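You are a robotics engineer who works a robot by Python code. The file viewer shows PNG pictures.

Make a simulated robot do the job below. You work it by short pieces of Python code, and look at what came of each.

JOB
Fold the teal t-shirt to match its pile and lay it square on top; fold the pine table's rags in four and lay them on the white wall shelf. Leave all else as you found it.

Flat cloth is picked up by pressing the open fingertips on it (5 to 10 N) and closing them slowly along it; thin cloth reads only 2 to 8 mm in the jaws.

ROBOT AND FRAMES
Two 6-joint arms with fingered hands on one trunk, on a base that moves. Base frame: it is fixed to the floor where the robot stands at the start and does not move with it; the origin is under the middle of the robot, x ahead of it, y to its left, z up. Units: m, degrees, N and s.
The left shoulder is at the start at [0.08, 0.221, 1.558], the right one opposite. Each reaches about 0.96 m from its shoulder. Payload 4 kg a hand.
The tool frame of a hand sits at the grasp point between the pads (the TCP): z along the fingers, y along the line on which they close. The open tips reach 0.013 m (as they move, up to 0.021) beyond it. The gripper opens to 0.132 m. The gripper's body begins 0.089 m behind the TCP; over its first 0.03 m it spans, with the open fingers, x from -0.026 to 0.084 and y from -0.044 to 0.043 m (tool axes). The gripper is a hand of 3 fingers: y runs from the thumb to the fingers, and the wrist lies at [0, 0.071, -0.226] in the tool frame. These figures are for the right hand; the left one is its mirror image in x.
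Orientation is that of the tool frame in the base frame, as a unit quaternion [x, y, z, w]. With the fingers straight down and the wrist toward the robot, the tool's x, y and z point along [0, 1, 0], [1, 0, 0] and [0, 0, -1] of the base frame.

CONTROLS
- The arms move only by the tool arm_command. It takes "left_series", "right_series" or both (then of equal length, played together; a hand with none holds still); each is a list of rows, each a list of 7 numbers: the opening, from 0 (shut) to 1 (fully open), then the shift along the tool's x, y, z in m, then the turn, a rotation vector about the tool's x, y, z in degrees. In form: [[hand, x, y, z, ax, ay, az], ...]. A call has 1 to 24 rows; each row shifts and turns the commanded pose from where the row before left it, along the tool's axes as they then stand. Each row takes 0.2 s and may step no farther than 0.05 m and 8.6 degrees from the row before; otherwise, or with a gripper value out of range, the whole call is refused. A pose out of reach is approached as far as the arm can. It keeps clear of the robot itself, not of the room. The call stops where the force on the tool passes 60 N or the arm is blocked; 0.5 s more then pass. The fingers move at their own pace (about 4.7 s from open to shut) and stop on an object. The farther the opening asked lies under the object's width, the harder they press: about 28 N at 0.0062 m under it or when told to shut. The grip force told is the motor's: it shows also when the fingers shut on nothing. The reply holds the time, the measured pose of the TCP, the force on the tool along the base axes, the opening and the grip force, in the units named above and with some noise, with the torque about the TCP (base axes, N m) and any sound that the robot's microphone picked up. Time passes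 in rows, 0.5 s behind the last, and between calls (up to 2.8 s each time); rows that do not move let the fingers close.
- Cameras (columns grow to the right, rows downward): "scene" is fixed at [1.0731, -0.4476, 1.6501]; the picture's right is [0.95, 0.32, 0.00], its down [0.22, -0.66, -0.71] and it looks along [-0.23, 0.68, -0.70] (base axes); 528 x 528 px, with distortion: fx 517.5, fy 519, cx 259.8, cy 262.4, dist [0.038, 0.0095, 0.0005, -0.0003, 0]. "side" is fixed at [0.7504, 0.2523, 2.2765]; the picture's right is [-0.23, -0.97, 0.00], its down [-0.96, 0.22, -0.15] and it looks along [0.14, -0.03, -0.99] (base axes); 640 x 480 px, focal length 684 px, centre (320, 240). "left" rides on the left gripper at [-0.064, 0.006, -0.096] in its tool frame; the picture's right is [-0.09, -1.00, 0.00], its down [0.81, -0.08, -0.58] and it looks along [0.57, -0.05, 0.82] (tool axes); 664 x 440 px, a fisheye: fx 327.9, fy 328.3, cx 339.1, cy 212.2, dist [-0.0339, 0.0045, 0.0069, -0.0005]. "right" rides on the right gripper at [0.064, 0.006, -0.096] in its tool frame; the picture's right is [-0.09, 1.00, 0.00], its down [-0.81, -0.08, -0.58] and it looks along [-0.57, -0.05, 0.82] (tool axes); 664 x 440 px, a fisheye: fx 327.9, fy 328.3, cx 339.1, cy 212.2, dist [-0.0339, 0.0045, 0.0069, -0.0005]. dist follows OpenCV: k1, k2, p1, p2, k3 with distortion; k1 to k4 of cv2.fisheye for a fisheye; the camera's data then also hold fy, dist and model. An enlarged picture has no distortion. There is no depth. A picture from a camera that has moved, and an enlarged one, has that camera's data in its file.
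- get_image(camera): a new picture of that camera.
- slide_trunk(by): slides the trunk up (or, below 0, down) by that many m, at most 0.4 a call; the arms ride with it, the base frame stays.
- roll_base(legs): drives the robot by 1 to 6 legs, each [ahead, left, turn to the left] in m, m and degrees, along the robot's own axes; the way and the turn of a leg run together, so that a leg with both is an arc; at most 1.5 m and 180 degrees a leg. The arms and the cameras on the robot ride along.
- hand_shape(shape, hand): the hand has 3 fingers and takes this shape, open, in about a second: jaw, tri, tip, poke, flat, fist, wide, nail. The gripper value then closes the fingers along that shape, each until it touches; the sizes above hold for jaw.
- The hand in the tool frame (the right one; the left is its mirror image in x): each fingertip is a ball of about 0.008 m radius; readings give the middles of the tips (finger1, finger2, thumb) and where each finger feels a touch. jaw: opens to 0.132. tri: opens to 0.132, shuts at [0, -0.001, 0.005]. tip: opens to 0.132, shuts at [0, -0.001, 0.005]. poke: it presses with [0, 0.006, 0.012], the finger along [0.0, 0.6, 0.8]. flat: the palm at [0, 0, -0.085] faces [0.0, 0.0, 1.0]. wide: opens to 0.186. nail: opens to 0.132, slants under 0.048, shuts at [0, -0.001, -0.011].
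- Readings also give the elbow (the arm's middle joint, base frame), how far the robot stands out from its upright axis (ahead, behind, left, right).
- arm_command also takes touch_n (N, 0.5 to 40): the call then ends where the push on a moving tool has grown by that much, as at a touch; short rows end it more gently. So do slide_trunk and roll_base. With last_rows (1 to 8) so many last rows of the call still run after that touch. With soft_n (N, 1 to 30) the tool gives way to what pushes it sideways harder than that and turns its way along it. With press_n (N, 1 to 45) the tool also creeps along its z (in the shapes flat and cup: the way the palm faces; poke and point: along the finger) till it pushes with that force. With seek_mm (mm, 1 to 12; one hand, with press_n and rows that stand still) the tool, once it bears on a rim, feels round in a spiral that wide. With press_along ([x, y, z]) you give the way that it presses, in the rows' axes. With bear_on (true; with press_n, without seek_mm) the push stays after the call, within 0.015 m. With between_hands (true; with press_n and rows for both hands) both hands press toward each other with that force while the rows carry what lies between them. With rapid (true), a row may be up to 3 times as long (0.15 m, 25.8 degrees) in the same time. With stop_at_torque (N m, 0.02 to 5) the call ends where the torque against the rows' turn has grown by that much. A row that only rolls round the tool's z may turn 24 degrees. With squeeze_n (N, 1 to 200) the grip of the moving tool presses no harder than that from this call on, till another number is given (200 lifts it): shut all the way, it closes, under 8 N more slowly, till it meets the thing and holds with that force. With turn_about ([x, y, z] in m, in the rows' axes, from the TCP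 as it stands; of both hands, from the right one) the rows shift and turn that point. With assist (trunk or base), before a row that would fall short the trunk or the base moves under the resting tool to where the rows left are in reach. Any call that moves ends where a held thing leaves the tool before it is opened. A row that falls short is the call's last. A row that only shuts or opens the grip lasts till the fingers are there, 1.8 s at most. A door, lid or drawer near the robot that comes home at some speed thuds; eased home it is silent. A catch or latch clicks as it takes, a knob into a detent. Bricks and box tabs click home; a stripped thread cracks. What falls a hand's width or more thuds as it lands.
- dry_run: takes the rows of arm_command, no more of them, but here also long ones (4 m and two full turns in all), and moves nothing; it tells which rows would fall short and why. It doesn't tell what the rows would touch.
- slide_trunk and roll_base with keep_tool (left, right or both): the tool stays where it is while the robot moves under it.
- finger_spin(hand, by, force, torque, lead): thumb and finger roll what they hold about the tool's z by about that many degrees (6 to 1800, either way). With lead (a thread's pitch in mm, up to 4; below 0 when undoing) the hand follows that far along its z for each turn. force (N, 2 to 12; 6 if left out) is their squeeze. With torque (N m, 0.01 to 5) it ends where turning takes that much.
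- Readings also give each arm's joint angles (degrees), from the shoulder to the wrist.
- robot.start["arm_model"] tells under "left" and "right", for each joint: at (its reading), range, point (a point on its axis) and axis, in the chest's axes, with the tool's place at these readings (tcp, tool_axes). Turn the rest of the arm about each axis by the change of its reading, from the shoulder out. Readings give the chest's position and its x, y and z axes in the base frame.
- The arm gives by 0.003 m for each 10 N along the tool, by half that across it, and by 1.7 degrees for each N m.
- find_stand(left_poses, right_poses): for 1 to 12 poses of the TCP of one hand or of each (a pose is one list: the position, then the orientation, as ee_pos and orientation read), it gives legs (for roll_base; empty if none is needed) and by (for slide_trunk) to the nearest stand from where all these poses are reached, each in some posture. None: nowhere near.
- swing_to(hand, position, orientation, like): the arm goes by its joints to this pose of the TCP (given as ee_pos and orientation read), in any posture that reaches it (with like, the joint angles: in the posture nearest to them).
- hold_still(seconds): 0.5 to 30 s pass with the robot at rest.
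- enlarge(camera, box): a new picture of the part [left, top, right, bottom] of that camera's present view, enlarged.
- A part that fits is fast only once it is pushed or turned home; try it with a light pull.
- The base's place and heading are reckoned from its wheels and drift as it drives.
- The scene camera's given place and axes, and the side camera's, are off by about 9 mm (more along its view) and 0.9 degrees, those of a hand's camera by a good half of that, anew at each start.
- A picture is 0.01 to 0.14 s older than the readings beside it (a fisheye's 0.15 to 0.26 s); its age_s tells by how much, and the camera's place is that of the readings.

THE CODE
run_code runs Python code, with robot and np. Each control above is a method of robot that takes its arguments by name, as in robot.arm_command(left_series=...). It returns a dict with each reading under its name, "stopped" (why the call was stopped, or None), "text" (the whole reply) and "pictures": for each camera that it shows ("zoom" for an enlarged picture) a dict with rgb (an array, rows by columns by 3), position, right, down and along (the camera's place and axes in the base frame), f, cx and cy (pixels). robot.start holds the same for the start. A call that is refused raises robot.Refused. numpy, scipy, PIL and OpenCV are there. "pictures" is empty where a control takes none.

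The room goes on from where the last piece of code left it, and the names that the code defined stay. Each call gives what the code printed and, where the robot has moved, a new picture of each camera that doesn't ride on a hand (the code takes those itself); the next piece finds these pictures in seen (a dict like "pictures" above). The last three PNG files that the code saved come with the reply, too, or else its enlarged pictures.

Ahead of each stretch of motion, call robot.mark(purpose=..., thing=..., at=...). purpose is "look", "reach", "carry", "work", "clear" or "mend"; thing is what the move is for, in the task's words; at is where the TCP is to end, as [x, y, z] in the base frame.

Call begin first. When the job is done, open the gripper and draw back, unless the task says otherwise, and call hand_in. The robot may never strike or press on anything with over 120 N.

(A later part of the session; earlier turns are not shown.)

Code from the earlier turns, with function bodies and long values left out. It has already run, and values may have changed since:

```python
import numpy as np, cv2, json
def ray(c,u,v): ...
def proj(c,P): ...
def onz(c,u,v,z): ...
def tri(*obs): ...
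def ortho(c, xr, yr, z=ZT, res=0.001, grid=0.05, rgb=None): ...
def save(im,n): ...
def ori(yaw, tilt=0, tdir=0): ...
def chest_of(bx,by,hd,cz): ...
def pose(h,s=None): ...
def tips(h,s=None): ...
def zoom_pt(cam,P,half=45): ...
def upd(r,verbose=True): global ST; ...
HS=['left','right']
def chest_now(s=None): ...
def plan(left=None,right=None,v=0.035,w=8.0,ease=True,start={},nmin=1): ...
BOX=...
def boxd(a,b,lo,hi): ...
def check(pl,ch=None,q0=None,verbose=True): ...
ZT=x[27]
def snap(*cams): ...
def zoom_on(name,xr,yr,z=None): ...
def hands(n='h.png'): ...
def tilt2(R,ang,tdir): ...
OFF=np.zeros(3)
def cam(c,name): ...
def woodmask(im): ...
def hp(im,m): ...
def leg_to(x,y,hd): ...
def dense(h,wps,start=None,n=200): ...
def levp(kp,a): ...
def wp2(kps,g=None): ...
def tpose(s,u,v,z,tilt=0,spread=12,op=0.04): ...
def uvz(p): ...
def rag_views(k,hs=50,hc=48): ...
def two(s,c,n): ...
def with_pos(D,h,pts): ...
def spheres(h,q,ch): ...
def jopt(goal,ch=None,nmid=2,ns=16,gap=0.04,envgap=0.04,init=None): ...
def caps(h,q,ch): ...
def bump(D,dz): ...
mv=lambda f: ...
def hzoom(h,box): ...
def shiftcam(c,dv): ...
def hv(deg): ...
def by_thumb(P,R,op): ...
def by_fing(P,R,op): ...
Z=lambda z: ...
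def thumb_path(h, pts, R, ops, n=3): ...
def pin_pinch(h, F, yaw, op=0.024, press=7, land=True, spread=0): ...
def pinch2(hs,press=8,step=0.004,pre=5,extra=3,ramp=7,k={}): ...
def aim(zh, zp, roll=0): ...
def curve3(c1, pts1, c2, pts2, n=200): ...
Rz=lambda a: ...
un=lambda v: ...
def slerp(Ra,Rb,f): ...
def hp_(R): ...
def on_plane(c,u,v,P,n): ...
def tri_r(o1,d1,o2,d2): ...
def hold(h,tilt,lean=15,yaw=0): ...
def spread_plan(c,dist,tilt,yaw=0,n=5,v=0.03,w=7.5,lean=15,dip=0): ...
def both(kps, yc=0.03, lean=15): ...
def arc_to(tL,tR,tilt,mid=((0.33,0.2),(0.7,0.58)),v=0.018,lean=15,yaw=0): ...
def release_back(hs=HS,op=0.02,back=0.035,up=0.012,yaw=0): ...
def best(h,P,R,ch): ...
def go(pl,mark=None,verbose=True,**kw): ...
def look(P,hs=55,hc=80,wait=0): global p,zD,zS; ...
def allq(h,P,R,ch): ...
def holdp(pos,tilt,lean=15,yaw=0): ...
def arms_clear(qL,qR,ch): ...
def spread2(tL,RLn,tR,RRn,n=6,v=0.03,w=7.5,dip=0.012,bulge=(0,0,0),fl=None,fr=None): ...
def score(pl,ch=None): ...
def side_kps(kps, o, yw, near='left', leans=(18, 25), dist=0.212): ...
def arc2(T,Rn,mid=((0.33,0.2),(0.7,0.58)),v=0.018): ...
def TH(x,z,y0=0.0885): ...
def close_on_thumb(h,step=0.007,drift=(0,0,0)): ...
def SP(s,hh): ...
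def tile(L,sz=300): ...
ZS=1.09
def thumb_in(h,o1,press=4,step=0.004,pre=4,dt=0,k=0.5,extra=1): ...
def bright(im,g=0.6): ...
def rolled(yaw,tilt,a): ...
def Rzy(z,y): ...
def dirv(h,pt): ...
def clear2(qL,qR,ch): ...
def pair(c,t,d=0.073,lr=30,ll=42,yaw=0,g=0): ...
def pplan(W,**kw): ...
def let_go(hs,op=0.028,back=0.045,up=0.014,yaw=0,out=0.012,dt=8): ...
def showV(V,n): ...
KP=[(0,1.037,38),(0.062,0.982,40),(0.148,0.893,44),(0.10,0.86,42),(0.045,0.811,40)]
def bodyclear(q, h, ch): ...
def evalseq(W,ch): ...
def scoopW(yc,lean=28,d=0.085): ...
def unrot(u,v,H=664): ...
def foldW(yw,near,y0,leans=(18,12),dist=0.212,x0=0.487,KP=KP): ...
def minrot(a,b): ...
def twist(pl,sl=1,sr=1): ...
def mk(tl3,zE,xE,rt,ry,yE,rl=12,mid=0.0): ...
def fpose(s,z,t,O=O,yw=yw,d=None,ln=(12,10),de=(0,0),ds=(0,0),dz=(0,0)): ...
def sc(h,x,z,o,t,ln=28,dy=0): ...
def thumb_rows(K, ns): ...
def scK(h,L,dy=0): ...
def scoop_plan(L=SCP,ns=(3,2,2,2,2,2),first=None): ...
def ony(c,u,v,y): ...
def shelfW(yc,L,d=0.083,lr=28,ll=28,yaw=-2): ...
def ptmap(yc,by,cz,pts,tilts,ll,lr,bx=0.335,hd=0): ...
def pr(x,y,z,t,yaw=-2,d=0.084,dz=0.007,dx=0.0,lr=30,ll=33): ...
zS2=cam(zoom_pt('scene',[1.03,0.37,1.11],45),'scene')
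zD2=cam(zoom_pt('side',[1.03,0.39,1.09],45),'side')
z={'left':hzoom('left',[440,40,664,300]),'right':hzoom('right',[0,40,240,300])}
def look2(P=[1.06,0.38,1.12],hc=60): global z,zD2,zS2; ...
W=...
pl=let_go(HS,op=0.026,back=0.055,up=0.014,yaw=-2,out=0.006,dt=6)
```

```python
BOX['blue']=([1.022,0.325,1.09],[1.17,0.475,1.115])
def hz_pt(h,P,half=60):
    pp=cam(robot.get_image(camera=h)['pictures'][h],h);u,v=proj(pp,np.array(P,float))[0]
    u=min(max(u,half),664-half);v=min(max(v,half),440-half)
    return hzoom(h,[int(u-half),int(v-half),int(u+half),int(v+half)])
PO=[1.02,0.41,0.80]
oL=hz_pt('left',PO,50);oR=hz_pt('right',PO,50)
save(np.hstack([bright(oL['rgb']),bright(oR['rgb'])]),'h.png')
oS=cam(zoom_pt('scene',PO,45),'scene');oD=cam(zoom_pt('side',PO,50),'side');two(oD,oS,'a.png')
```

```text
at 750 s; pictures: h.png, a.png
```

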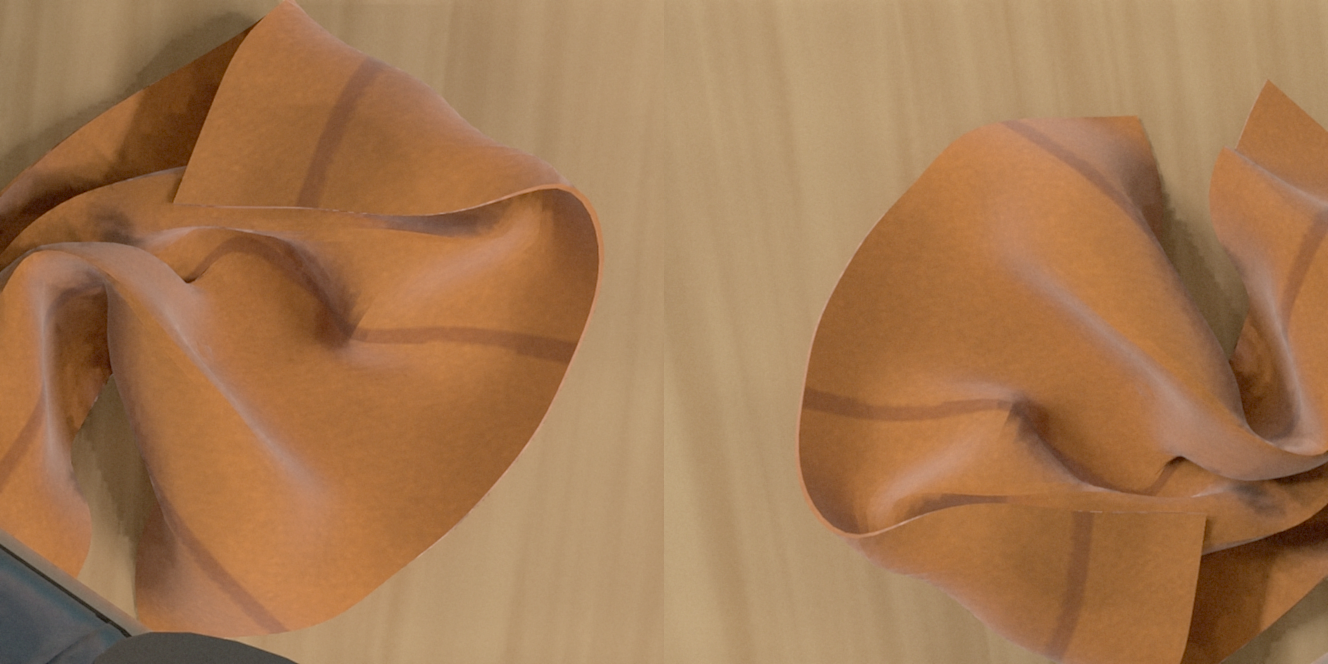

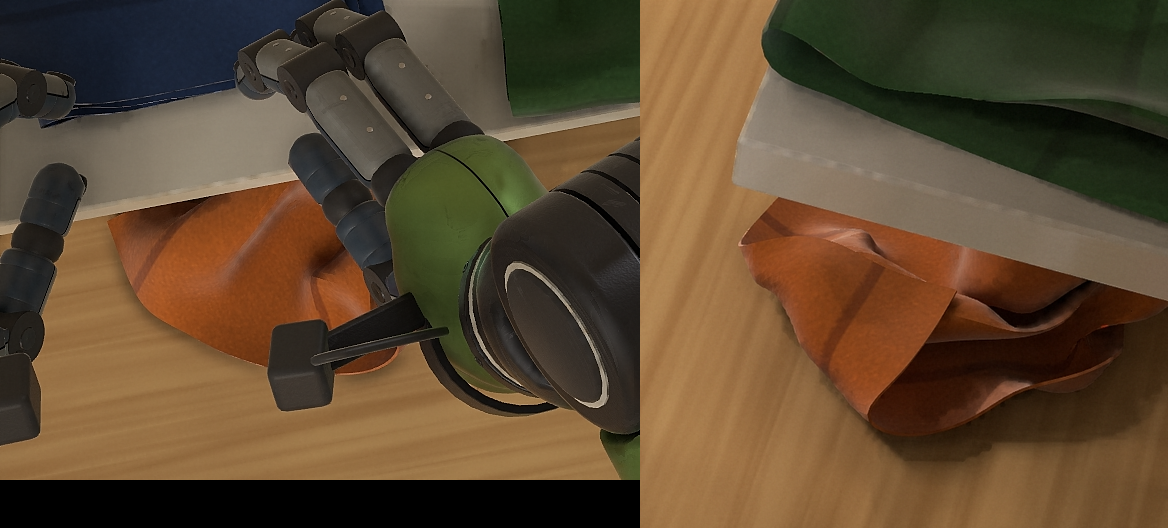

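```python
print('cams',oL['position'],oR['position'])
print('A',tri((oL,174,204),(oR,1205-664,515),(oS,957-640,291)))
print('B',tri((oR,1140-664,117),(oD,109,214)),tri((oR,1140-664,117),(oL,135,625)))
print('C',onz(oR,1268-664,80,ZT+0.004))
eR=[(1140,117),(1010,120),(965,135),(900,197),(845,270),(808,360),(798,440),(815,510),(860,537),(930,510),(1000,502),(1090,511),(1205,515)]
eR=[(u-664,v) for u,v in eR]
eL=[(135,625),(200,636),(280,632),(340,612),(420,555),(500,478),(560,385),(598,290),(600,225),(560,185),(500,200),(430,214),(310,207),(174,204)]
eD=[(109,214),(118,250),(133,290),(160,318),(210,346),(265,366),(350,374),(385,370),(398,352)]
print('R-D');a=curve3(oR,eR[:7],oD,eD)
print('R-L');b=curve3(oR,eR,oL,eL)
eS=[(740,244),(760,243),(800,236),(840,245),(890,266),(957,291)];eS=[(u-640,v) for u,v in eS]
print('R-S');c=curve3(oR,eR[8:],oS,eS)
```

```text
cams [0.9276 0.4568 1.2281] [0.9175 0.3681 1.2324]
A (array([1.046 , 0.3676, 0.8189]), [0.0038, 0.0037, 0.0025])
B (array([1.0669, 0.5007, 0.747 ]), [0.0044, 0.0044]) (array([1.0611, 0.4911, 0.7708]), [0.0012, 0.0012])
C [1.0974 0.5033 0.7859]
R-D
(476, 117) [379. 371.] [0.8824 0.3384 1.3442] 0.0
(346, 120) [124. 265.] [1.0584 0.5196 0.6403] 0.0001
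(301, 135) [133. 290.] [1.0558 0.5272 0.5803] 0.0001
(236, 197) [174. 326.] [1.065  0.5407 0.3819] 0.0001
(181, 270) [248. 360.] [1.0398 0.5059 0.3597] 0.0001
(144, 360) [330. 372.] [0.9986 0.4419 0.5286] 0.0
(134, 440) [386. 369.] [0.9804 0.4035 0.6255] 0.0002
R-L
(476, 117) [203. 205.] [0.9765 0.4183 1.044 ] 0.0001
(346, 120) [340. 209.] [0.9643 0.4185 1.0355] 0.0
(301, 135) [386. 211.] [0.9609 0.4179 1.0282] 0.0001
(236, 197) [460. 208.] [0.9568 0.414  1.0063] 0.0001
(181, 270) [528. 193.] [0.9528 0.4078 0.9812] 0.0001
(144, 360) [573. 198.] [0.952  0.3996 0.9326] 0.0
(134, 440) [544. 410.] [0.9872 0.4076 0.5578] 0.0001
(151, 510) [522. 444.] [ 1.0492  0.3893 -0.0247] 0.0002
(196, 537) [528. 193.] [0.9734 0.3674 0.7773] 0.0002
(266, 510) [449. 210.] [0.9873 0.3729 0.7914] 0.0001
(336, 502) [375. 211.] [1.0014 0.3733 0.8008] 0.0
(426, 511) [277. 206.] [1.0244 0.3684 0.7934] 0.0003
(541, 515) [174. 204.] [1.0533 0.364  0.7905] 0.0021
R-S
(196, 537) [109. 244.] [0.9679 0.3674 0.8192] 0.0001
(266, 510) [150. 238.] [0.9823 0.3726 0.8223] 0.0001
(336, 502) [188. 242.] [0.9967 0.373  0.8245] 0.0001
(426, 511) [236. 260.] [1.0161 0.3684 0.826 ] 0.0001
(541, 515) [307. 287.] [1.0445 0.364  0.8255] 0.0001
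at 750 s; pictures: none, as the robot has not moved
```

```python
print(KP)
def register_at(h,ctr,rad=0.1,sr=24):
    c=snap(h)[h];xr=(max(0.5,ctr[0]-rad),min(1.17,ctr[0]+rad));yr=(max(-0.27,ctr[1]-rad),min(0.69,ctr[1]+rad))
    A=ortho(c,xr,yr,ZT,0.001,0);B=ortho(zoom_on('side',xr,yr,ZT),xr,yr,ZT,0.001,0)
    ma,mb=woodmask(A),woodmask(B);a,b=hp(A,ma),hp(B,mb);P=lambda x:np.pad(x.astype(np.float32),sr)
    cc=lambda x,y:cv2.matchTemplate(P(x),y.astype(np.float32),cv2.TM_CCORR)
    n=cc(a,b)/np.sqrt(cc(a*a,mb)*cc(ma,b*b)+1e-9);i,j=np.unravel_index(n.argmax(),n.shape)
    print(h,'odo-minus-fixed',(-(i-sr)*0.001,-(j-sr)*0.001),'ncc %.2f'%n.max(),'px',int((ma*mb).sum()))
# fingertips as seen by the fixed cameras
zS=cam(zoom_pt('scene',[1.0,0.4,1.145],45),'scene');zD=cam(zoom_pt('side',[1.0,0.405,1.145],55),'side')
a=zD['rgb'].copy();b=zS['rgb'].copy()
for h in HS:
    for t in tips(h):
        for im,c in ((a,zD),(b,zS)):
            u,v=proj(c,t)[0];d=np.linalg.norm(t-c['position']);cv2.circle(im,(int(u),int(v)),int(0.008*c['f']/d),(255,0,0),1)
save(np.hstack([np.pad(bright(a),((0,48),(0,0),(0,0))),bright(b)]),'a.png')
for yw_,near in ((95,'right'),(90,'left'),(80,'left'),(-90,'right'),(-80,'right'),(-95,'left')):
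    for by in ((-0.1,0.0,0.06,0.15,0.25,0.33)):
        y0=0.03 if yw_>0 else 0.17
        print(yw_,near,by,[evalseq(foldW(yw_,near,y0,(12,10),0.22),chest_of(bx,by,0,1.53)) for bx in (0.15,0.228)])
```

```text
[(0, 1.037, 38), (0.062, 0.982, 40), (0.148, 0.893, 44), (0.1, 0.86, 42), (0.045, 0.811, 40)]
95 right -0.1 [None, None]
95 right 0.0 [None, (4, 0.027, -0.03, 68)]
95 right 0.06 [None, (7, 0.06, -0.022, 58)]
95 right 0.15 [None, None]
95 right 0.25 [None, None]
95 right 0.33 [None, None]
90 left -0.1 [None, None]
90 left 0.0 [None, None]
90 left 0.06 [None, None]
90 left 0.15 [None, None]
90 left 0.25 [None, None]
90 left 0.33 [None, None]
80 left -0.1 [None, None]
80 left 0.0 [None, None]
80 left 0.06 [(0, -0.006, -0.016, 62), None]
80 left 0.15 [None, None]
80 left 0.25 [(1, -0.088, -0.028, 47), None]
80 left 0.33 [None, None]
-90 right -0.1 [None, None]
-90 right 0.0 [(2, -0.085, -0.026, 61), None]
-90 right 0.06 [None, None]
-90 right 0.15 [None, None]
-90 right 0.25 [None, None]
-90 right 0.33 [None, None]
-80 right -0.1 [None, None]
-80 right 0.0 [(0, -0.072, -0.026, 61), None]
-80 right 0.06 [None, None]
-80 right 0.15 [(0, -0.0, -0.017, 59), None]
-80 right 0.25 [None, None]
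-80 right 0.33 [None, None]
-95 left -0.1 [None, None]
-95 left 0.0 [None, None]
-95 left 0.06 [None, None]
-95 left 0.15 [None, (6, 0.055, -0.021, 63)]
-95 left 0.25 [None, (1, 0.0, -0.04, 70)]
-95 left 0.33 [None, None]
at 750 s; pictures: a.png
```

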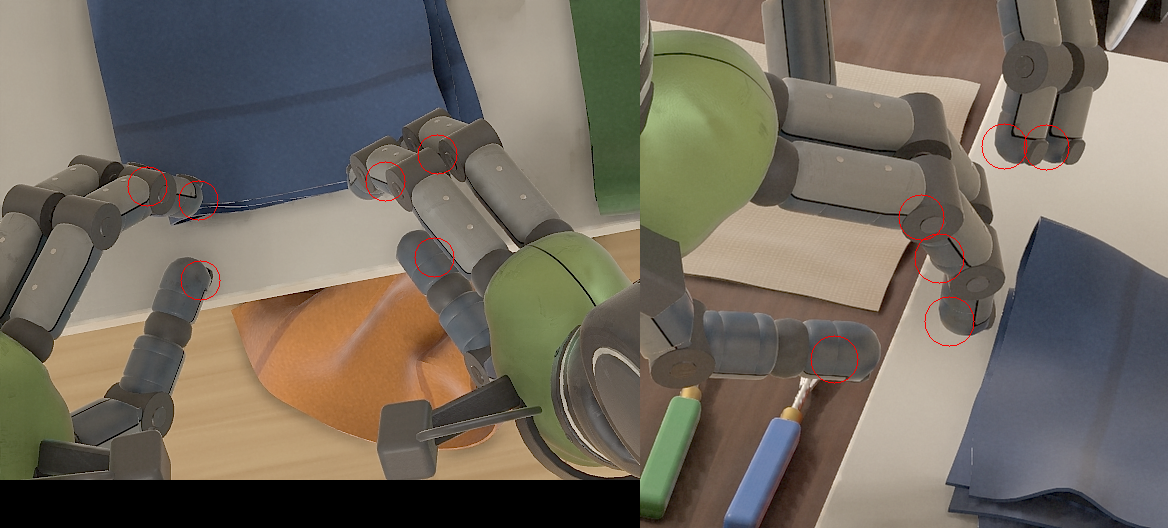

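```python
def fixoff(obs):
    # obs: (camera, true point by odometry, u, v): shift of the fixed cameras that fits best
    A=[];b=[]
    for c,P,u,v in obs:
        o,d=ray(c,u,v);M=np.eye(3)-np.outer(d,d);A.append(M[:,:2]);b.append(M@(P-o))
    s=np.linalg.lstsq(np.vstack(A),np.concatenate(b),rcond=None)[0];print('shift',s,'res',np.round(np.vstack(A)@s-np.concatenate(b),4));return s
s=fixoff([(zD,tips('left')[2],186,276),(zD,tips('right')[2],417,249),(zS,tips('right')[2],855-640,350),(zS,tips('left')[0],1016-640,143)])
OFF[:2]+=s;print(OFF)
oS=cam(zoom_pt('scene',PO,45),'scene');oD=cam(zoom_pt('side',PO,50),'side')
oL=hz_pt('left',[1.04,0.47,0.79],37);oR=hz_pt('right',[1.04,0.47,0.79],37)
save(np.hstack([bright(oL['rgb']),bright(oR['rgb'])]),'h.png');two(oD,oS,'a.png')
```

```text
shift [-0.0038 -0.0056] res [-0.001  -0.0003 -0.0003  0.0007  0.0003  0.0002  0.0012  0.0006  0.0008 -0.0009 -0.0006 -0.001 ]
[-0.0018 -0.0046  0.    ]
at 750 s; pictures: h.png, a.png
```

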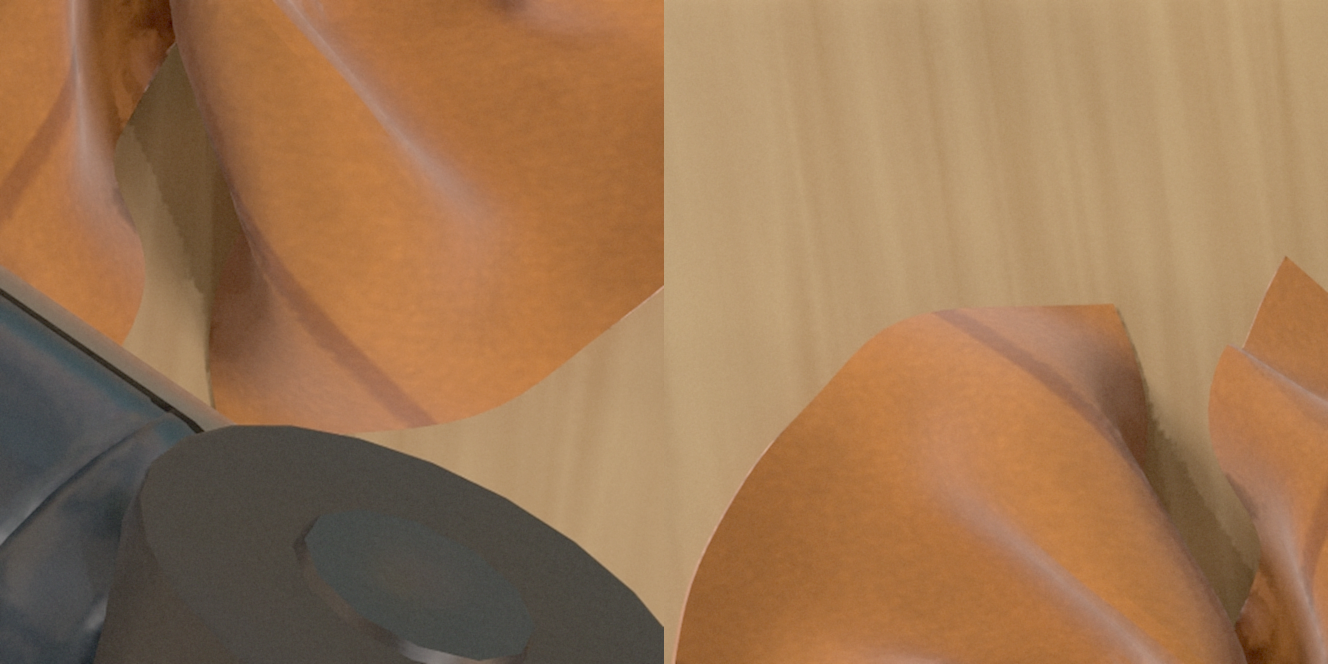

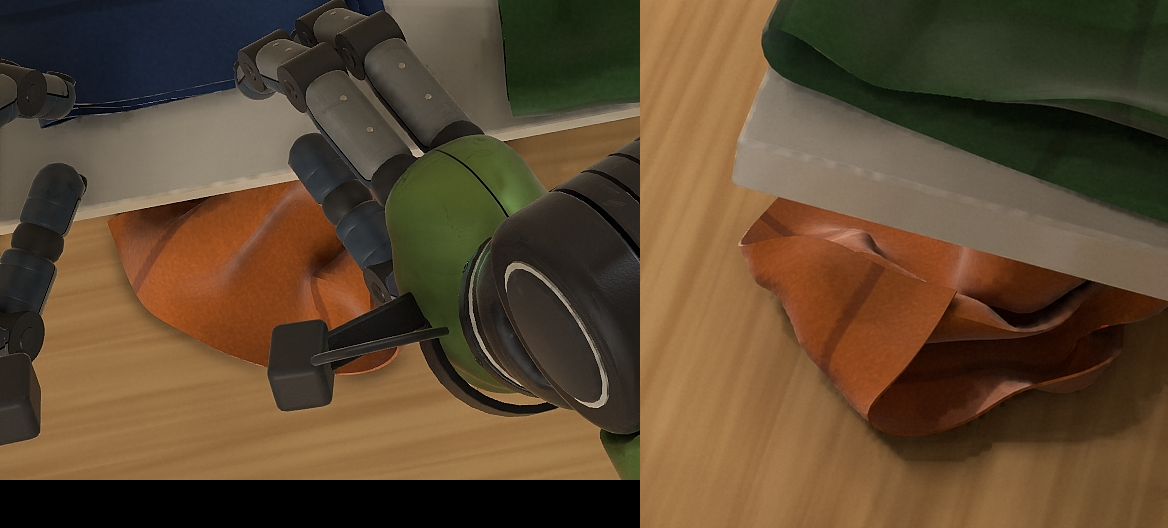

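```python
BOX['shelf']=([0.992,0.132,1.07],[1.25,0.66,1.091]);BOX['wall']=([1.195,-1,0],[2,2,3])
def oA(t,l,yaw=-90): return tilt2(tilt2(ori(yaw),t,yaw),l,yaw+90)
def oB(t,l,yaw=90): return tilt2(tilt2(ori(yaw),t,yaw-180),l,yaw-90)
def envq(h,q,ch,skip=()):
    return min((round(boxd(a[1],a[2],lo,hi)-a[3],3),a[0],k) for a in caps(h,q,ch) for k,(lo,hi) in BOX.items() if not(a[0]=='fing' and k=='table') and k not in skip)
for cz in (1.30,1.38,1.45):
    ch=chest_of(0.3254-0.006,0.3425,-0.2,cz)
    for t,l,yw_ in ((20,25,-90),(30,25,-90),(30,35,-90),(40,20,-70),(40,30,-70),(45,15,-55),(50,10,-45),(50,0,-30)):
        R=oA(t,l,yw_);q=best('right',by_thumb([1.025,0.355,0.825],R,0.02),R,ch)
        print(cz,'A',t,l,yw_,q,q and envq('right',np.array(q,float),ch),q and round(bodyclear(np.array(q,float),'right',ch),3))
    for t,l,yw_ in ((30,0,90),(30,15,90),(35,0,115),(35,10,135),(25,10,115)):
        R=oB(t,l,yw_);q=best('left',[1.03,0.465,0.80],R,ch)
        print(cz,'B',t,l,yw_,q,q and envq('left',np.array(q,float),ch))
```

```text
1.3 A 20 25 -90 [-24, 31, 73, 9, -74, 109] (np.float64(0.022), 'wrist', 'shelf') 0.104
1.3 A 30 25 -90 [-28, 35, 66, -2, -75, 115] (np.float64(0.018), 'wrist', 'shelf') 0.115
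1.3 A 30 35 -90 [-29, 29, 73, -8, -67, 117] (np.float64(0.054), 'wrist', 'shelf') 0.086
1.3 A 40 20 -70 [-28, 36, 64, -3, -81, 98] (np.float64(0.014), 'wrist', 'shelf') 0.119
1.3 A 40 30 -70 [-29, 29, 73, -4, -73, 99] (np.float64(0.054), 'wrist', 'shelf') 0.086
1.3 A 45 15 -55 [-29, 36, 65, -3, -85, 84] (np.float64(0.016), 'wrist', 'shelf') 0.117
1.3 A 50 10 -45 [-30, 35, 64, -7, -88, 75] (np.float64(0.03), 'wrist', 'shelf') 0.111
1.3 A 50 0 -30 [-29, 37, 62, -9, -94, 58] (np.float64(0.014), 'wrist', 'shelf') 0.122
1.3 B 30 0 90 [7, 53, 19, 69, -90, 70] (np.float64(0.031), 'fore', 'shelf')
1.3 B 30 15 90 [8, 37, 48, 71, -90, 68] (np.float64(0.042), 'wrist', 'shelf')
1.3 B 35 0 115 [8, 29, 60, 75, -73, 93] (np.float64(0.058), 'wrist', 'shelf')
1.3 B 35 10 135 [2, 15, 80, 65, -48, 101] (np.float64(0.043), 'upper', 'red')
1.3 B 25 10 115 [4, 25, 71, 61, -69, 96] (np.float64(0.045), 'wrist', 'shelf')
1.38 A 20 25 -90 [-24, 31, 60, 10, -61, 107] (np.float64(0.021), 'wrist', 'shelf') 0.104
1.38 A 30 25 -90 [-28, 35, 52, -2, -61, 116] (np.float64(0.022), 'wrist', 'shelf') 0.115
1.38 A 30 35 -90 [-29, 29, 59, -9, -53, 119] (np.float64(0.056), 'wrist', 'shelf') 0.086
1.38 A 40 20 -70 [-28, 37, 50, -3, -67, 99] (np.float64(0.01), 'wrist', 'shelf') 0.124
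1.38 A 40 30 -70 [-29, 29, 60, -5, -59, 100] (np.float64(0.054), 'wrist', 'shelf') 0.086
1.38 A 45 15 -55 [-29, 36, 50, -3, -71, 85] (np.float64(0.023), 'wrist', 'shelf') 0.117
1.38 A 50 10 -45 [-30, 37, 49, -7, -73, 77] (np.float64(0.021), 'wrist', 'shelf') 0.119
1.38 A 50 0 -30 [-29, 38, 46, -9, -80, 60] (np.float64(0.017), 'wrist', 'shelf') 0.126
1.38 B 30 0 90 None None
1.38 B 30 15 90 None None
1.38 B 35 0 115 [8, 35, 36, 81, -69, 74] (np.float64(0.055), 'wrist', 'shelf')
1.38 B 35 10 135 [2, 17, 63, 78, -44, 82] (np.float64(0.065), 'palm', 'table')
1.38 B 25 10 115 [4, 27, 54, 67, -63, 81] (np.float64(0.043), 'wrist', 'shelf')
1.45 A 20 25 -90 [-24, 35, 42, 12, -47, 103] (np.float64(0.018), 'wrist', 'shelf') 0.123
1.45 A 30 25 -90 [-28, 42, 27, -3, -43, 117] (np.float64(0.022), 'wrist', 'shelf') 0.144
1.45 A 30 35 -90 [-29, 34, 39, -11, -38, 123] (np.float64(0.052), 'wrist', 'shelf') 0.109
1.45 A 40 20 -70 [-28, 47, 19, -4, -46, 100] (np.float64(0.008), 'wrist', 'shelf') 0.163
1.45 A 40 30 -70 [-29, 34, 40, -6, -44, 102] (np.float64(0.049), 'wrist', 'shelf') 0.109
1.45 A 45 15 -55 [-29, 45, 21, -4, -51, 86] (np.float64(0.022), 'wrist', 'shelf') 0.153
1.45 A 50 10 -45 [-30, 49, 12, -9, -50, 80] (np.float64(0.027), 'wrist', 'shelf') 0.164
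1.45 A 50 0 -30 None None None
1.45 B 30 0 90 None None
1.45 B 30 15 90 None None
1.45 B 35 0 115 None None
1.45 B 35 10 135 [2, 24, 40, 96, -43, 58] (np.float64(0.069), 'palm', 'table')
1.45 B 25 10 115 [4, 38, 22, 79, -56, 58] (np.float64(0.036), 'wrist', 'shelf')
at 750 s; pictures: none, as the robot has not moved
```

```python
RA=oA(35,30,-80);RB=oB(32,8,118)
PL,RL0=pose('left');PR,RR0=pose('right')
WL=[((0.96,0.475,1.152),slerp(RL0,RB,0.2),0.028),((0.915,0.51,1.135),slerp(RL0,RB,0.65),0.03),((0.915,0.535,1.085),RB,0.03)]
WR=[((0.95,0.355,1.152),slerp(RR0,RA,0.2),0.026),((0.915,0.36,1.135),slerp(RR0,RA,0.65),0.024),((0.92,0.375,1.09),RA,0.024)]
pl=plan(left=WL,right=WR,v=0.035)
ok,q=check(pl)
for dz in (0,0.05,0.1,0.15,0.2):
    ch=chest_now();ch=(ch[0]-Z(dz),ch[1]);print(dz,[envq(h,q[h],ch) for h in HS])
```

```text
rows 19 bad [] 0 margin {'left': (3, 4, 3), 'right': (17, 4, 0)} dq {'left': 8, 'right': 7} arms (np.float64(0.046), 'fing', 'palm', 16) env (np.float64(0.025), 'L', 'fing', 'blue', 0) qend {'left': [17, 6, 95, 70, -81, 97], 'right': [-39, 19, 86, -9, -76, 117]}
0 [(np.float64(0.057), 'fing', 'shelf'), (np.float64(0.057), 'fing', 'shelf')]
0.05 [(np.float64(0.05), 'cam', 'shelf'), (np.float64(0.06), 'fing', 'shelf')]
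0.1 [(np.float64(0.039), 'cam', 'shelf'), (np.float64(0.051), 'cam', 'shelf')]
0.15 [(np.float64(0.052), 'cam', 'shelf'), (np.float64(0.052), 'cam', 'shelf')]
0.2 [(np.float64(0.089), 'cam', 'shelf'), (np.float64(0.078), 'cam', 'shelf')]
at 750 s; pictures: none, as the robot has not moved
```

```python
WL=[((0.965,0.472,1.147),slerp(RL0,RB,0.3),0.028),((0.92,0.51,1.125),slerp(RL0,RB,0.7),0.03),((0.915,0.535,1.085),RB,0.03)]
WR=[((0.955,0.355,1.15),slerp(RR0,RA,0.3),0.026),((0.92,0.36,1.13),slerp(RR0,RA,0.7),0.024),((0.92,0.375,1.09),RA,0.024)]
pl=plan(left=WL,right=WR,v=0.035,w=8.3)
r=go(pl,('reach','orange rag','right'))
if r and not r['stopped']:
    robot.mark(purpose='reach',thing='orange rag',at=[0.92,0.375,0.89])
    r=upd(robot.slide_trunk(by=-0.2));print(chest_now()[0])
look([1.0,0.42,0.81],hs=70,hc=70)
```

```text
rows 19 bad [] 0 margin {'left': (5, 4, 4), 'right': (18, 4, 0)} dq {'left': 8, 'right': 7} arms (np.float64(0.045), 'cam', 'cam', 2) env (np.float64(0.022), 'L', 'fing', 'blue', 0) qend {'left': [17, 6, 95, 70, -81, 97], 'right': [-39, 19, 86, -9, -76, 117]}
t 755.0 stopped None
  left [0.9143 0.5351 1.0856] F [-0.5, 1.7, -0.3] open 0.0289 ff 0.0 q [17.3, 5.8, 0.0, 96.0, 69.4, -81.1, 96.9]
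  right [0.9192 0.375  1.0906] F [0.6, -1.0, -0.6] open 0.0251 ff 0.0 q [-38.8, 18.3, 0.0, 87.2, -9.7, -76.6, 117.1]
  >> ["left joints allow a turn about the tool's z of: [60.0, -60.0]", "right joints allow a turn about the tool's z of: [40.0, -70.0]"]
t 757.9 stopped None
  left [0.9147 0.535  0.8862] F [-0.7, 1.2, -0.9] open 0.0289 ff 0.1 q [17.3, 5.9, 0.0, 96.0, 69.4, -81.2, 97.0]
  right [0.9195 0.3753 0.8913] F [0.4, -1.2, -0.7] open 0.0251 ff 0.1 q [-38.8, 18.4, 0.0, 87.2, -9.7, -76.7, 117.1]
[0.3317 0.3397 1.3764]
at 758 s; pictures: scene, side, a.png, b.png
```

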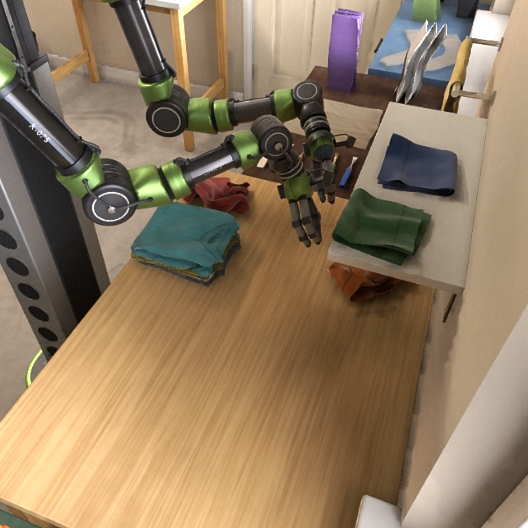

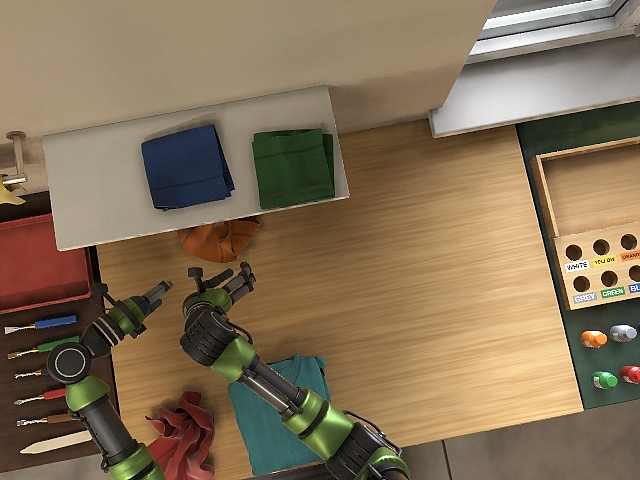

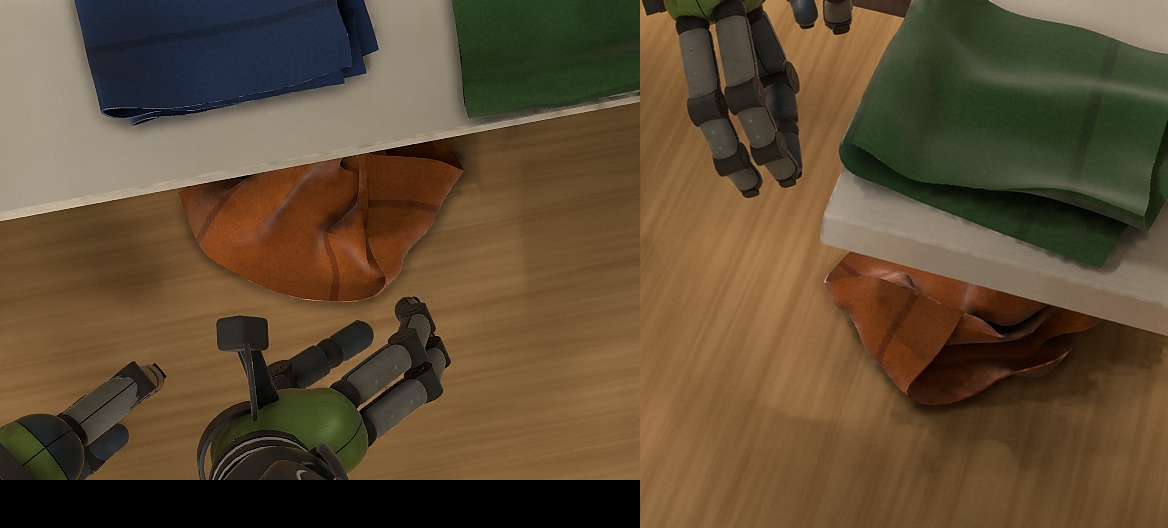

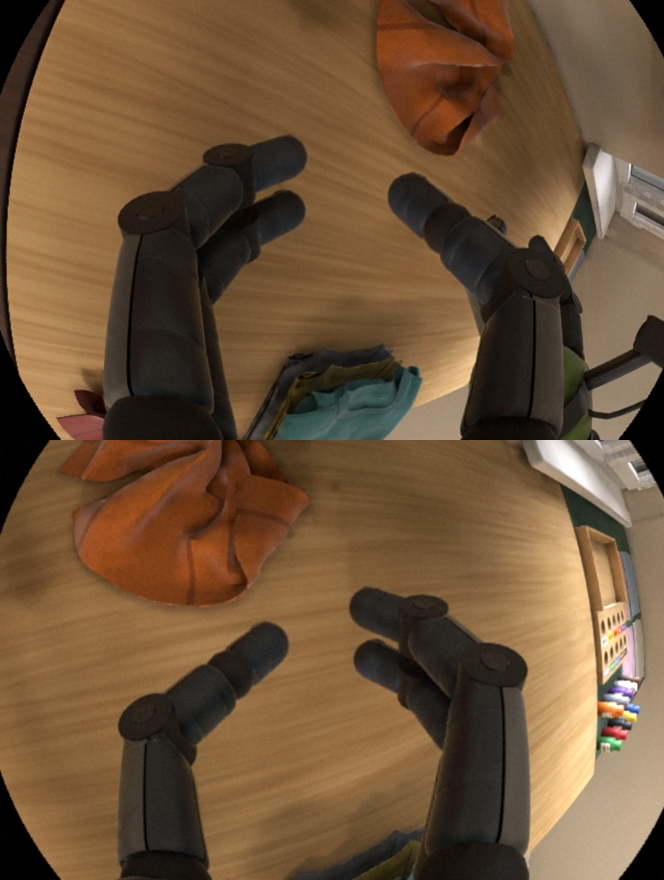

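```python
oR0=oR
def b2(im,g=0.6): return np.uint8(255*np.clip(im/255.*1.25,0,1)**g)
oL=hzoom('left',[360,0,530,170]);oR=hzoom('right',[55,0,315,180])
save(np.hstack([b2(oL['rgb']),b2(oR['rgb'])]),'h.png')
oS=cam(zoom_pt('scene',PO,45),'scene');oD=cam(zoom_pt('side',[1.01,0.41,0.8],50),'side');save(np.hstack([np.pad(b2(oD['rgb']),((0,48),(0,0),(0,0))),b2(oS['rgb'])]),'a.png')
print(oL['position'],oR['position'])
```

```text
[0.9327 0.6109 0.9741] [0.9243 0.423  1.0021]
at 758 s; pictures: h.png, a.png
```

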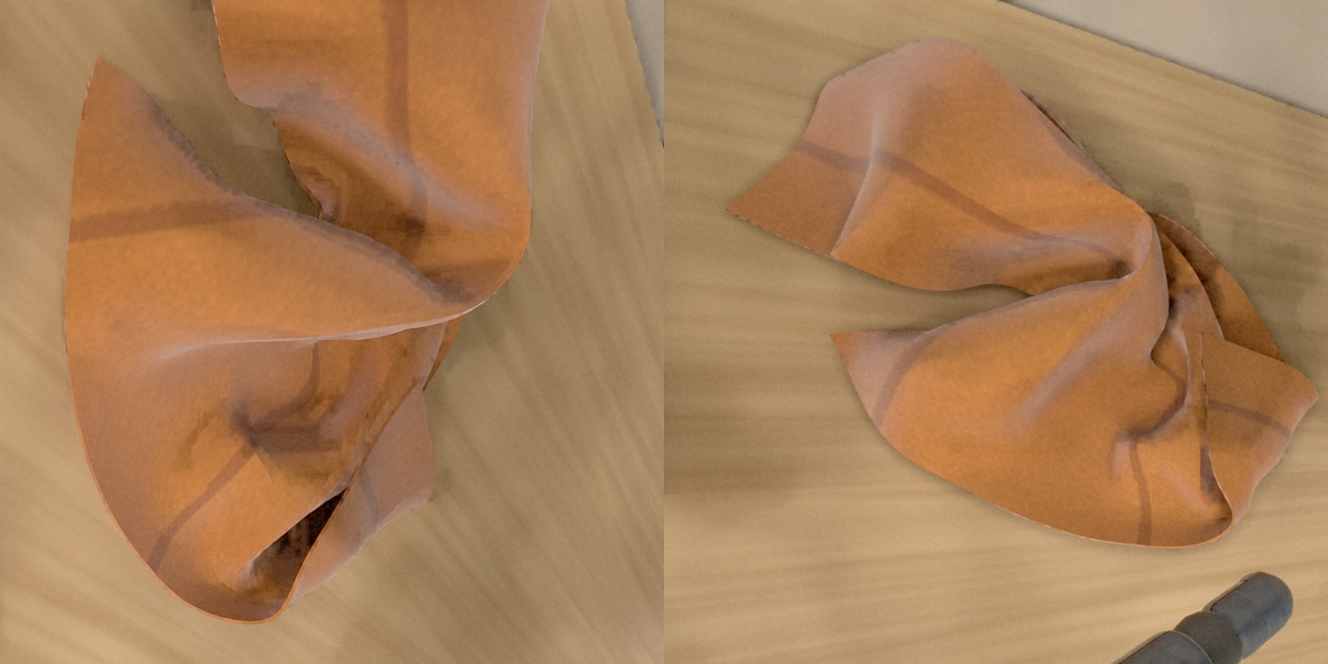

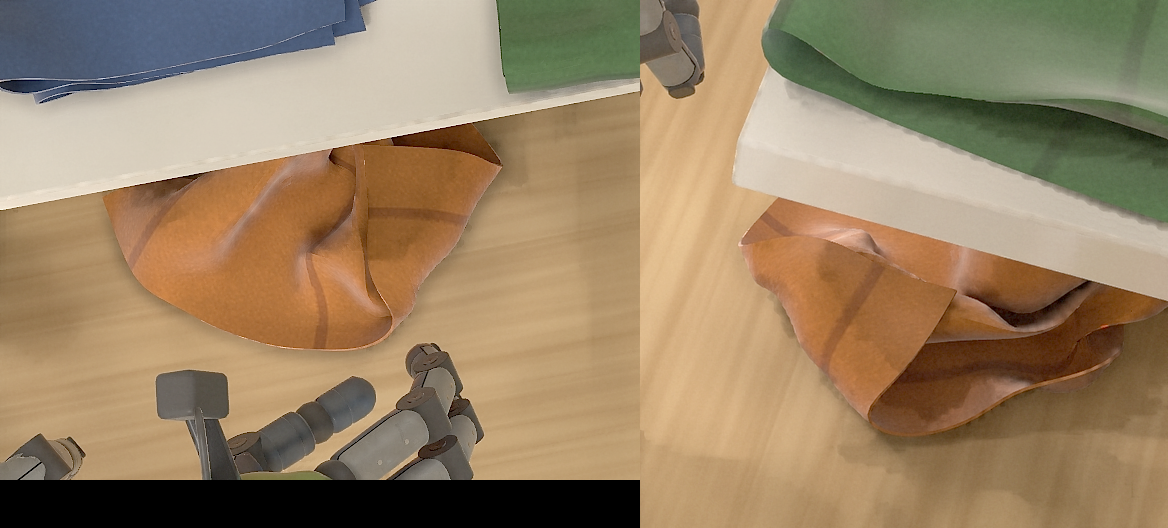

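```python
X=lambda u,v:(oR,u-664,v)
print('B',tri((oL,98,57),X(833,335)))
print('hemB',tri((oL,70,228),X(880,428),(oD,133,262)))
print('mid',tri((oL,153,568),X(1144,543),(oD,320,348)))
print('hemA',tri((oL,365,455),X(1208,405),(oD,367,212),(oS,882-640,264)))
print('A',tri((oL,422,385),X(1200,335),(oD,361,144),(oS,957-640,291)))
print('foldA',tri((oL,432,490),X(1318,397),(oD,501,166),(oS,868-640,415)))
print('ridge tip in bowl',tri((oL,252,437),X(1132,440),(oD,310,255)))
eL=[(98,57),(80,120),(70,228),(65,330),(80,440),(115,520),(153,568),(210,610),(260,623),(290,600),(315,540),(345,490),(365,455),(395,415),(422,385)]
eR=[(833,335),(848,375),(880,428),(910,458),(980,492),(1060,530),(1144,543),(1200,545),(1230,520),(1215,475),(1208,405),(1200,335)];eR=[(u-664,v) for u,v in eR]
a=curve3(oL,eL[:7],oR,eR[:7]);b=curve3(oL,eL[9:],oR,eR[8:])
```

```text
B (array([1.0529, 0.4946, 0.7782]), [0.0025, 0.0025])
hemB (array([1.0174, 0.4868, 0.7841]), [0.0034, 0.0031, 0.0011])
mid (array([0.9609, 0.4108, 0.7858]), [0.0022, 0.0011, 0.0015])
hemA (array([1.0136, 0.3755, 0.8107]), [0.0051, 0.0035, 0.0022, 0.0007])
A (array([1.0422, 0.3709, 0.812 ]), [0.0023, 0.0035, 0.0001, 0.0017])
foldA (array([1.0248, 0.3132, 0.7965]), [0.0087, 0.0047, 0.0034, 0.0013])
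ridge tip in bowl (array([1.0038, 0.4062, 0.7943]), [0.0042, 0.0013, 0.0031])
(98, 57) [169. 335.] [1.0529 0.4946 0.7782] 0.0025
(80, 120) [176. 354.] [1.0423 0.493  0.7801] 0.0001
(70, 228) [204. 409.] [1.0199 0.4879 0.7865] 0.0
(65, 330) [251. 460.] [1.0003 0.4791 0.7888] 0.0
(80, 440) [344. 505.] [0.9824 0.4563 0.7839] 0.0
(115, 520) [403. 531.] [0.9682 0.4385 0.7911] 0.0
(153, 568) [454. 539.] [0.9615 0.4211 0.796 ] 0.0
(290, 600) [557. 494.] [0.9712 0.3795 0.8143] 0.0001
(315, 540) [548. 450.] [0.9907 0.3781 0.8114] 0.0
(345, 490) [545. 410.] [1.0075 0.3758 0.811 ] 0.0
(365, 455) [541. 383.] [1.0192 0.3743 0.8105] 0.0
(395, 415) [538. 349.] [1.0323 0.3732 0.8125] 0.0001
(422, 385) [536. 335.] [1.0396 0.3729 0.8146] 0.0025
at 758 s; pictures: none, as the robot has not moved
```

```python
t0=tips('right')[2]
K=[(t0,pose('right')[1],0.024),((0.962,0.398,0.845),RA,0.024),((0.980,0.393,0.818),RA,0.024),((0.983,0.389,0.803),RA,0.024),((0.988,0.372,0.803),RA,0.024),((1.003,0.361,0.811),RA,0.024),((1.017,0.358,0.818),RA,0.024)]
pl={'right':thumb_rows(K,(3,2,2,2,2,2))}
r=go(pl,('reach','orange rag','right'))
def look3(P,hl=70,hr=90):
    global oL,oR,oS,oD
    oL=hz_pt('left',P,hl);oR=hz_pt('right',P,hr);save(np.hstack([b2(oL['rgb']),b2(oR['rgb'])]),'h.png')
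    oS=cam(zoom_pt('scene',P,45),'scene');oD=cam(zoom_pt('side',P,50),'side');save(np.hstack([np.pad(b2(oD['rgb']),((0,48),(0,0),(0,0))),b2(oS['rgb'])]),'a.png')
look3([1.02,0.37,0.82],60,130);print(tips('right'))
```

```text
rows 13 bad [] 0 margin {'right': (41, 4, 0)} dq {'right': 5} arms (np.float64(0.022), 'fing', 'palm', 2) env (np.float64(0.053), 'R', 'wrist', 'shelf', 12) qend {'right': [-30, 29, 61, -6, -60, 110]}
t 760.9 stopped None
  left [0.9146 0.5348 0.8853] F [-1.0, 1.1, -0.7] open 0.0289 ff 0.1 q [17.3, 5.9, 0.0, 95.9, 69.4, -81.1, 96.8]
  right [1.0118 0.3417 0.8303] F [-0.3, -1.0, -1.4] open 0.0251 ff 0.1 q [-30.0, 28.1, 0.0, 62.2, -5.9, -60.4, 110.1]
  >> ["right joints allow a turn about the tool's z of: [40.0, -70.0]"]
[[1.0218 0.3246 0.8426]
 [1.0009 0.3207 0.8309]
 [1.0164 0.3583 0.8163]]
at 761 s; pictures: scene, side, h.png, a.png
```

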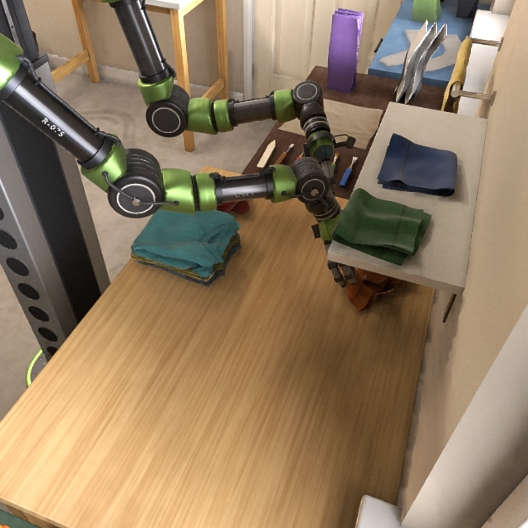

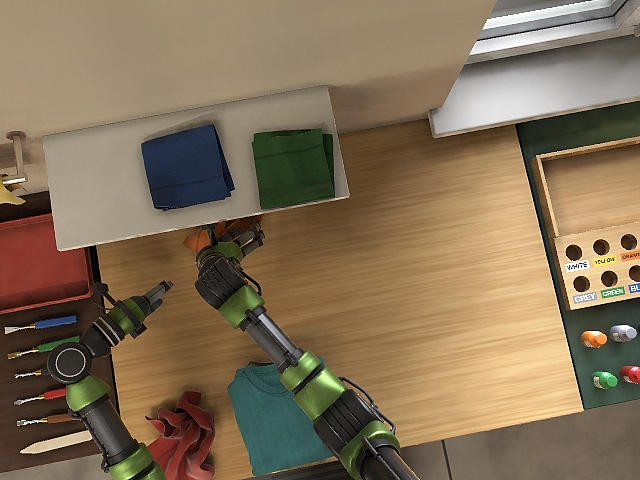

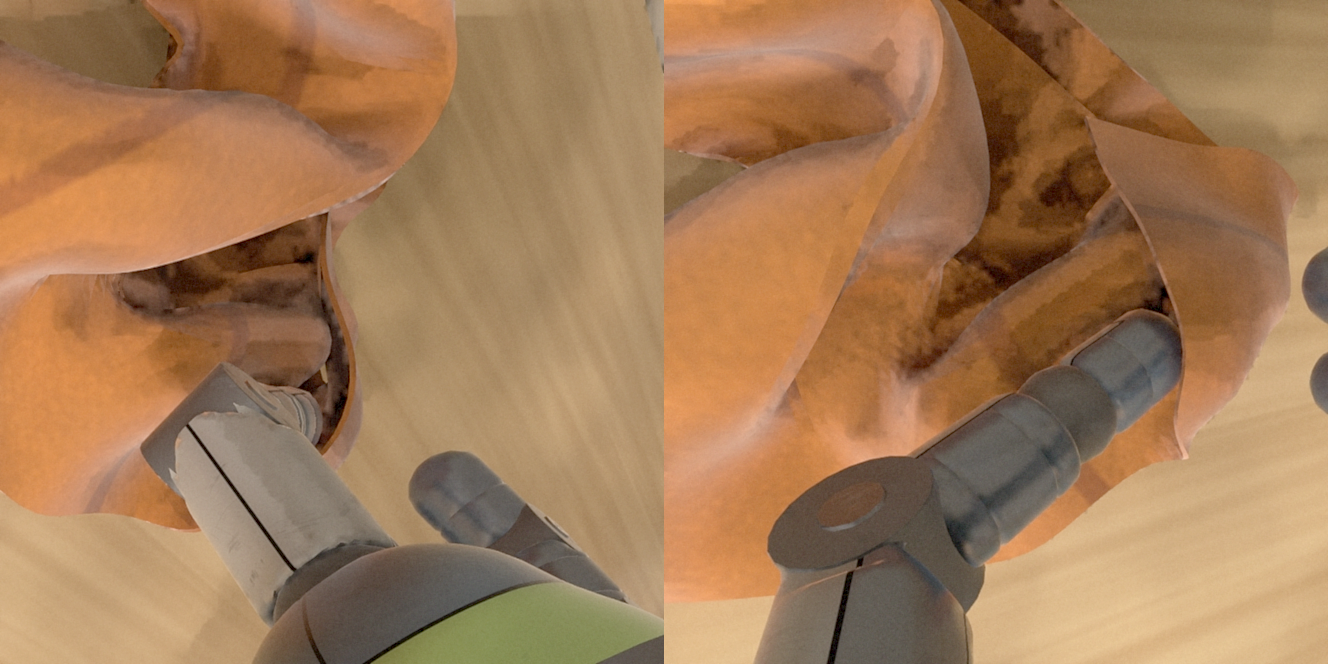

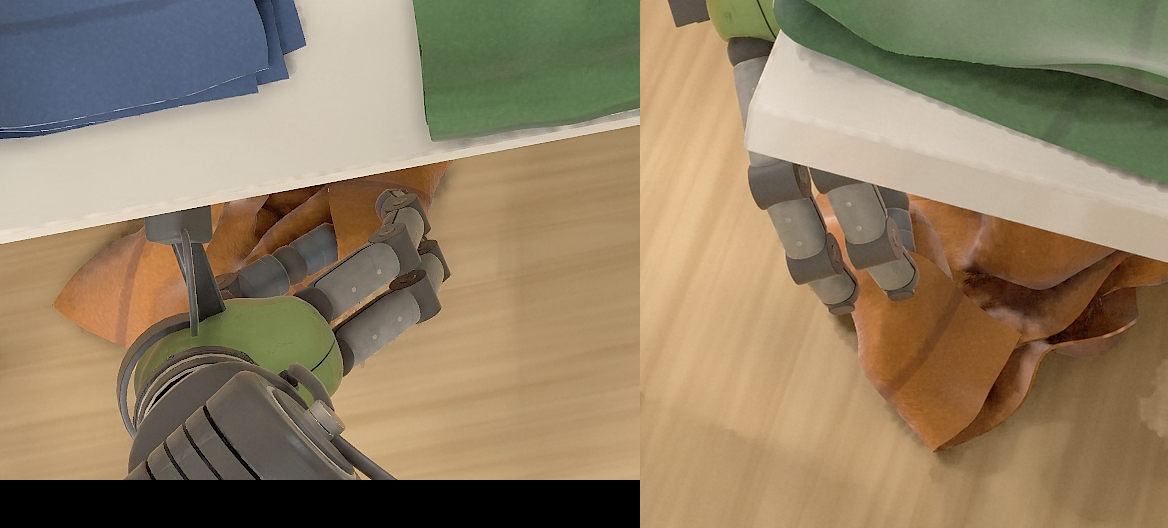

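```python
X=lambda u,v:(oR,u-664,v)
print('A',tri(X(1088,118),(oS,1020-640,334)),tri(X(1088,118),(oS,1020-640,334),(oL,328,213)))
print('hemA',tri(X(1120,195),(oS,962-640,288)))
print('foldA',tri(X(1297,188),(oS,935-640,450)))
eR=[(1088,118),(1100,155),(1120,195),(1150,245),(1175,305),(1184,360),(1178,420),(1186,458)];eR=[(u-664,v) for u,v in eR]
eS=[(1020,334),(985,310),(962,288),(935,265),(912,248),(880,235)];eS=[(u-640,v) for u,v in eS]
a=curve3(oR,eR[:6],oS,eS)
eL=[(328,213),(329,250),(335,290),(350,330),(355,380),(345,420),(322,452)]
b=curve3(oL,eL,oR,eR)
print('thumb in R',proj(oR,tips('right')[2])+[664,0],'in S',proj(oS,tips('right')[2])+[640,0],'in L',proj(oL,tips('right')[2]),'D',proj(oD,tips('right')[2]))
print('B',onz(oD,53,304,ZT+0.003))
p=hands('b.png')
```

```text
A (array([1.07  , 0.3512, 0.7978]), [0.0005, 0.0005]) (array([1.0694, 0.3507, 0.7987]), [0.0011, 0.0004, 0.001])
hemA (array([1.0466, 0.3524, 0.8139]), [0.0019, 0.0019])
foldA (array([1.0511, 0.2938, 0.7871]), [0.0012, 0.0012])
(424, 118) [380. 334.] [1.07   0.3512 0.7978] 0.0005
(436, 155) [359. 320.] [1.0608 0.3517 0.8019] 0.0001
(456, 195) [333. 299.] [1.0495 0.3516 0.8098] 0.0
(486, 245) [302. 271.] [1.0364 0.3511 0.8208] 0.0
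(511, 305) [272. 248.] [1.0235 0.3514 0.8286] 0.0001
(520, 360) [246. 237.] [1.013  0.3525 0.8298] 0.0001
(328, 213) [426. 125.] [1.0679 0.3518 0.8   ] 0.0001
(329, 250) [437. 158.] [1.0589 0.3525 0.8054] 0.0001
(335, 290) [454. 190.] [1.05   0.3524 0.8117] 0.0001
(350, 330) [473. 223.] [1.0412 0.3524 0.8199] 0.0
(355, 380) [496. 270.] [1.0305 0.3521 0.8267] 0.0
(345, 420) [512. 313.] [1.0219 0.3516 0.8289] 0.0001
(322, 452) [519. 354.] [1.014  0.3518 0.8279] 0.0
thumb in R [[1132.4681  351.8356]] in S [[892.4248 253.2201]] in L [[268.8373 421.751 ]] D [[322.1148 240.0407]]
B [1.0199 0.4864 0.7849]
at 761 s; pictures: b.png
```

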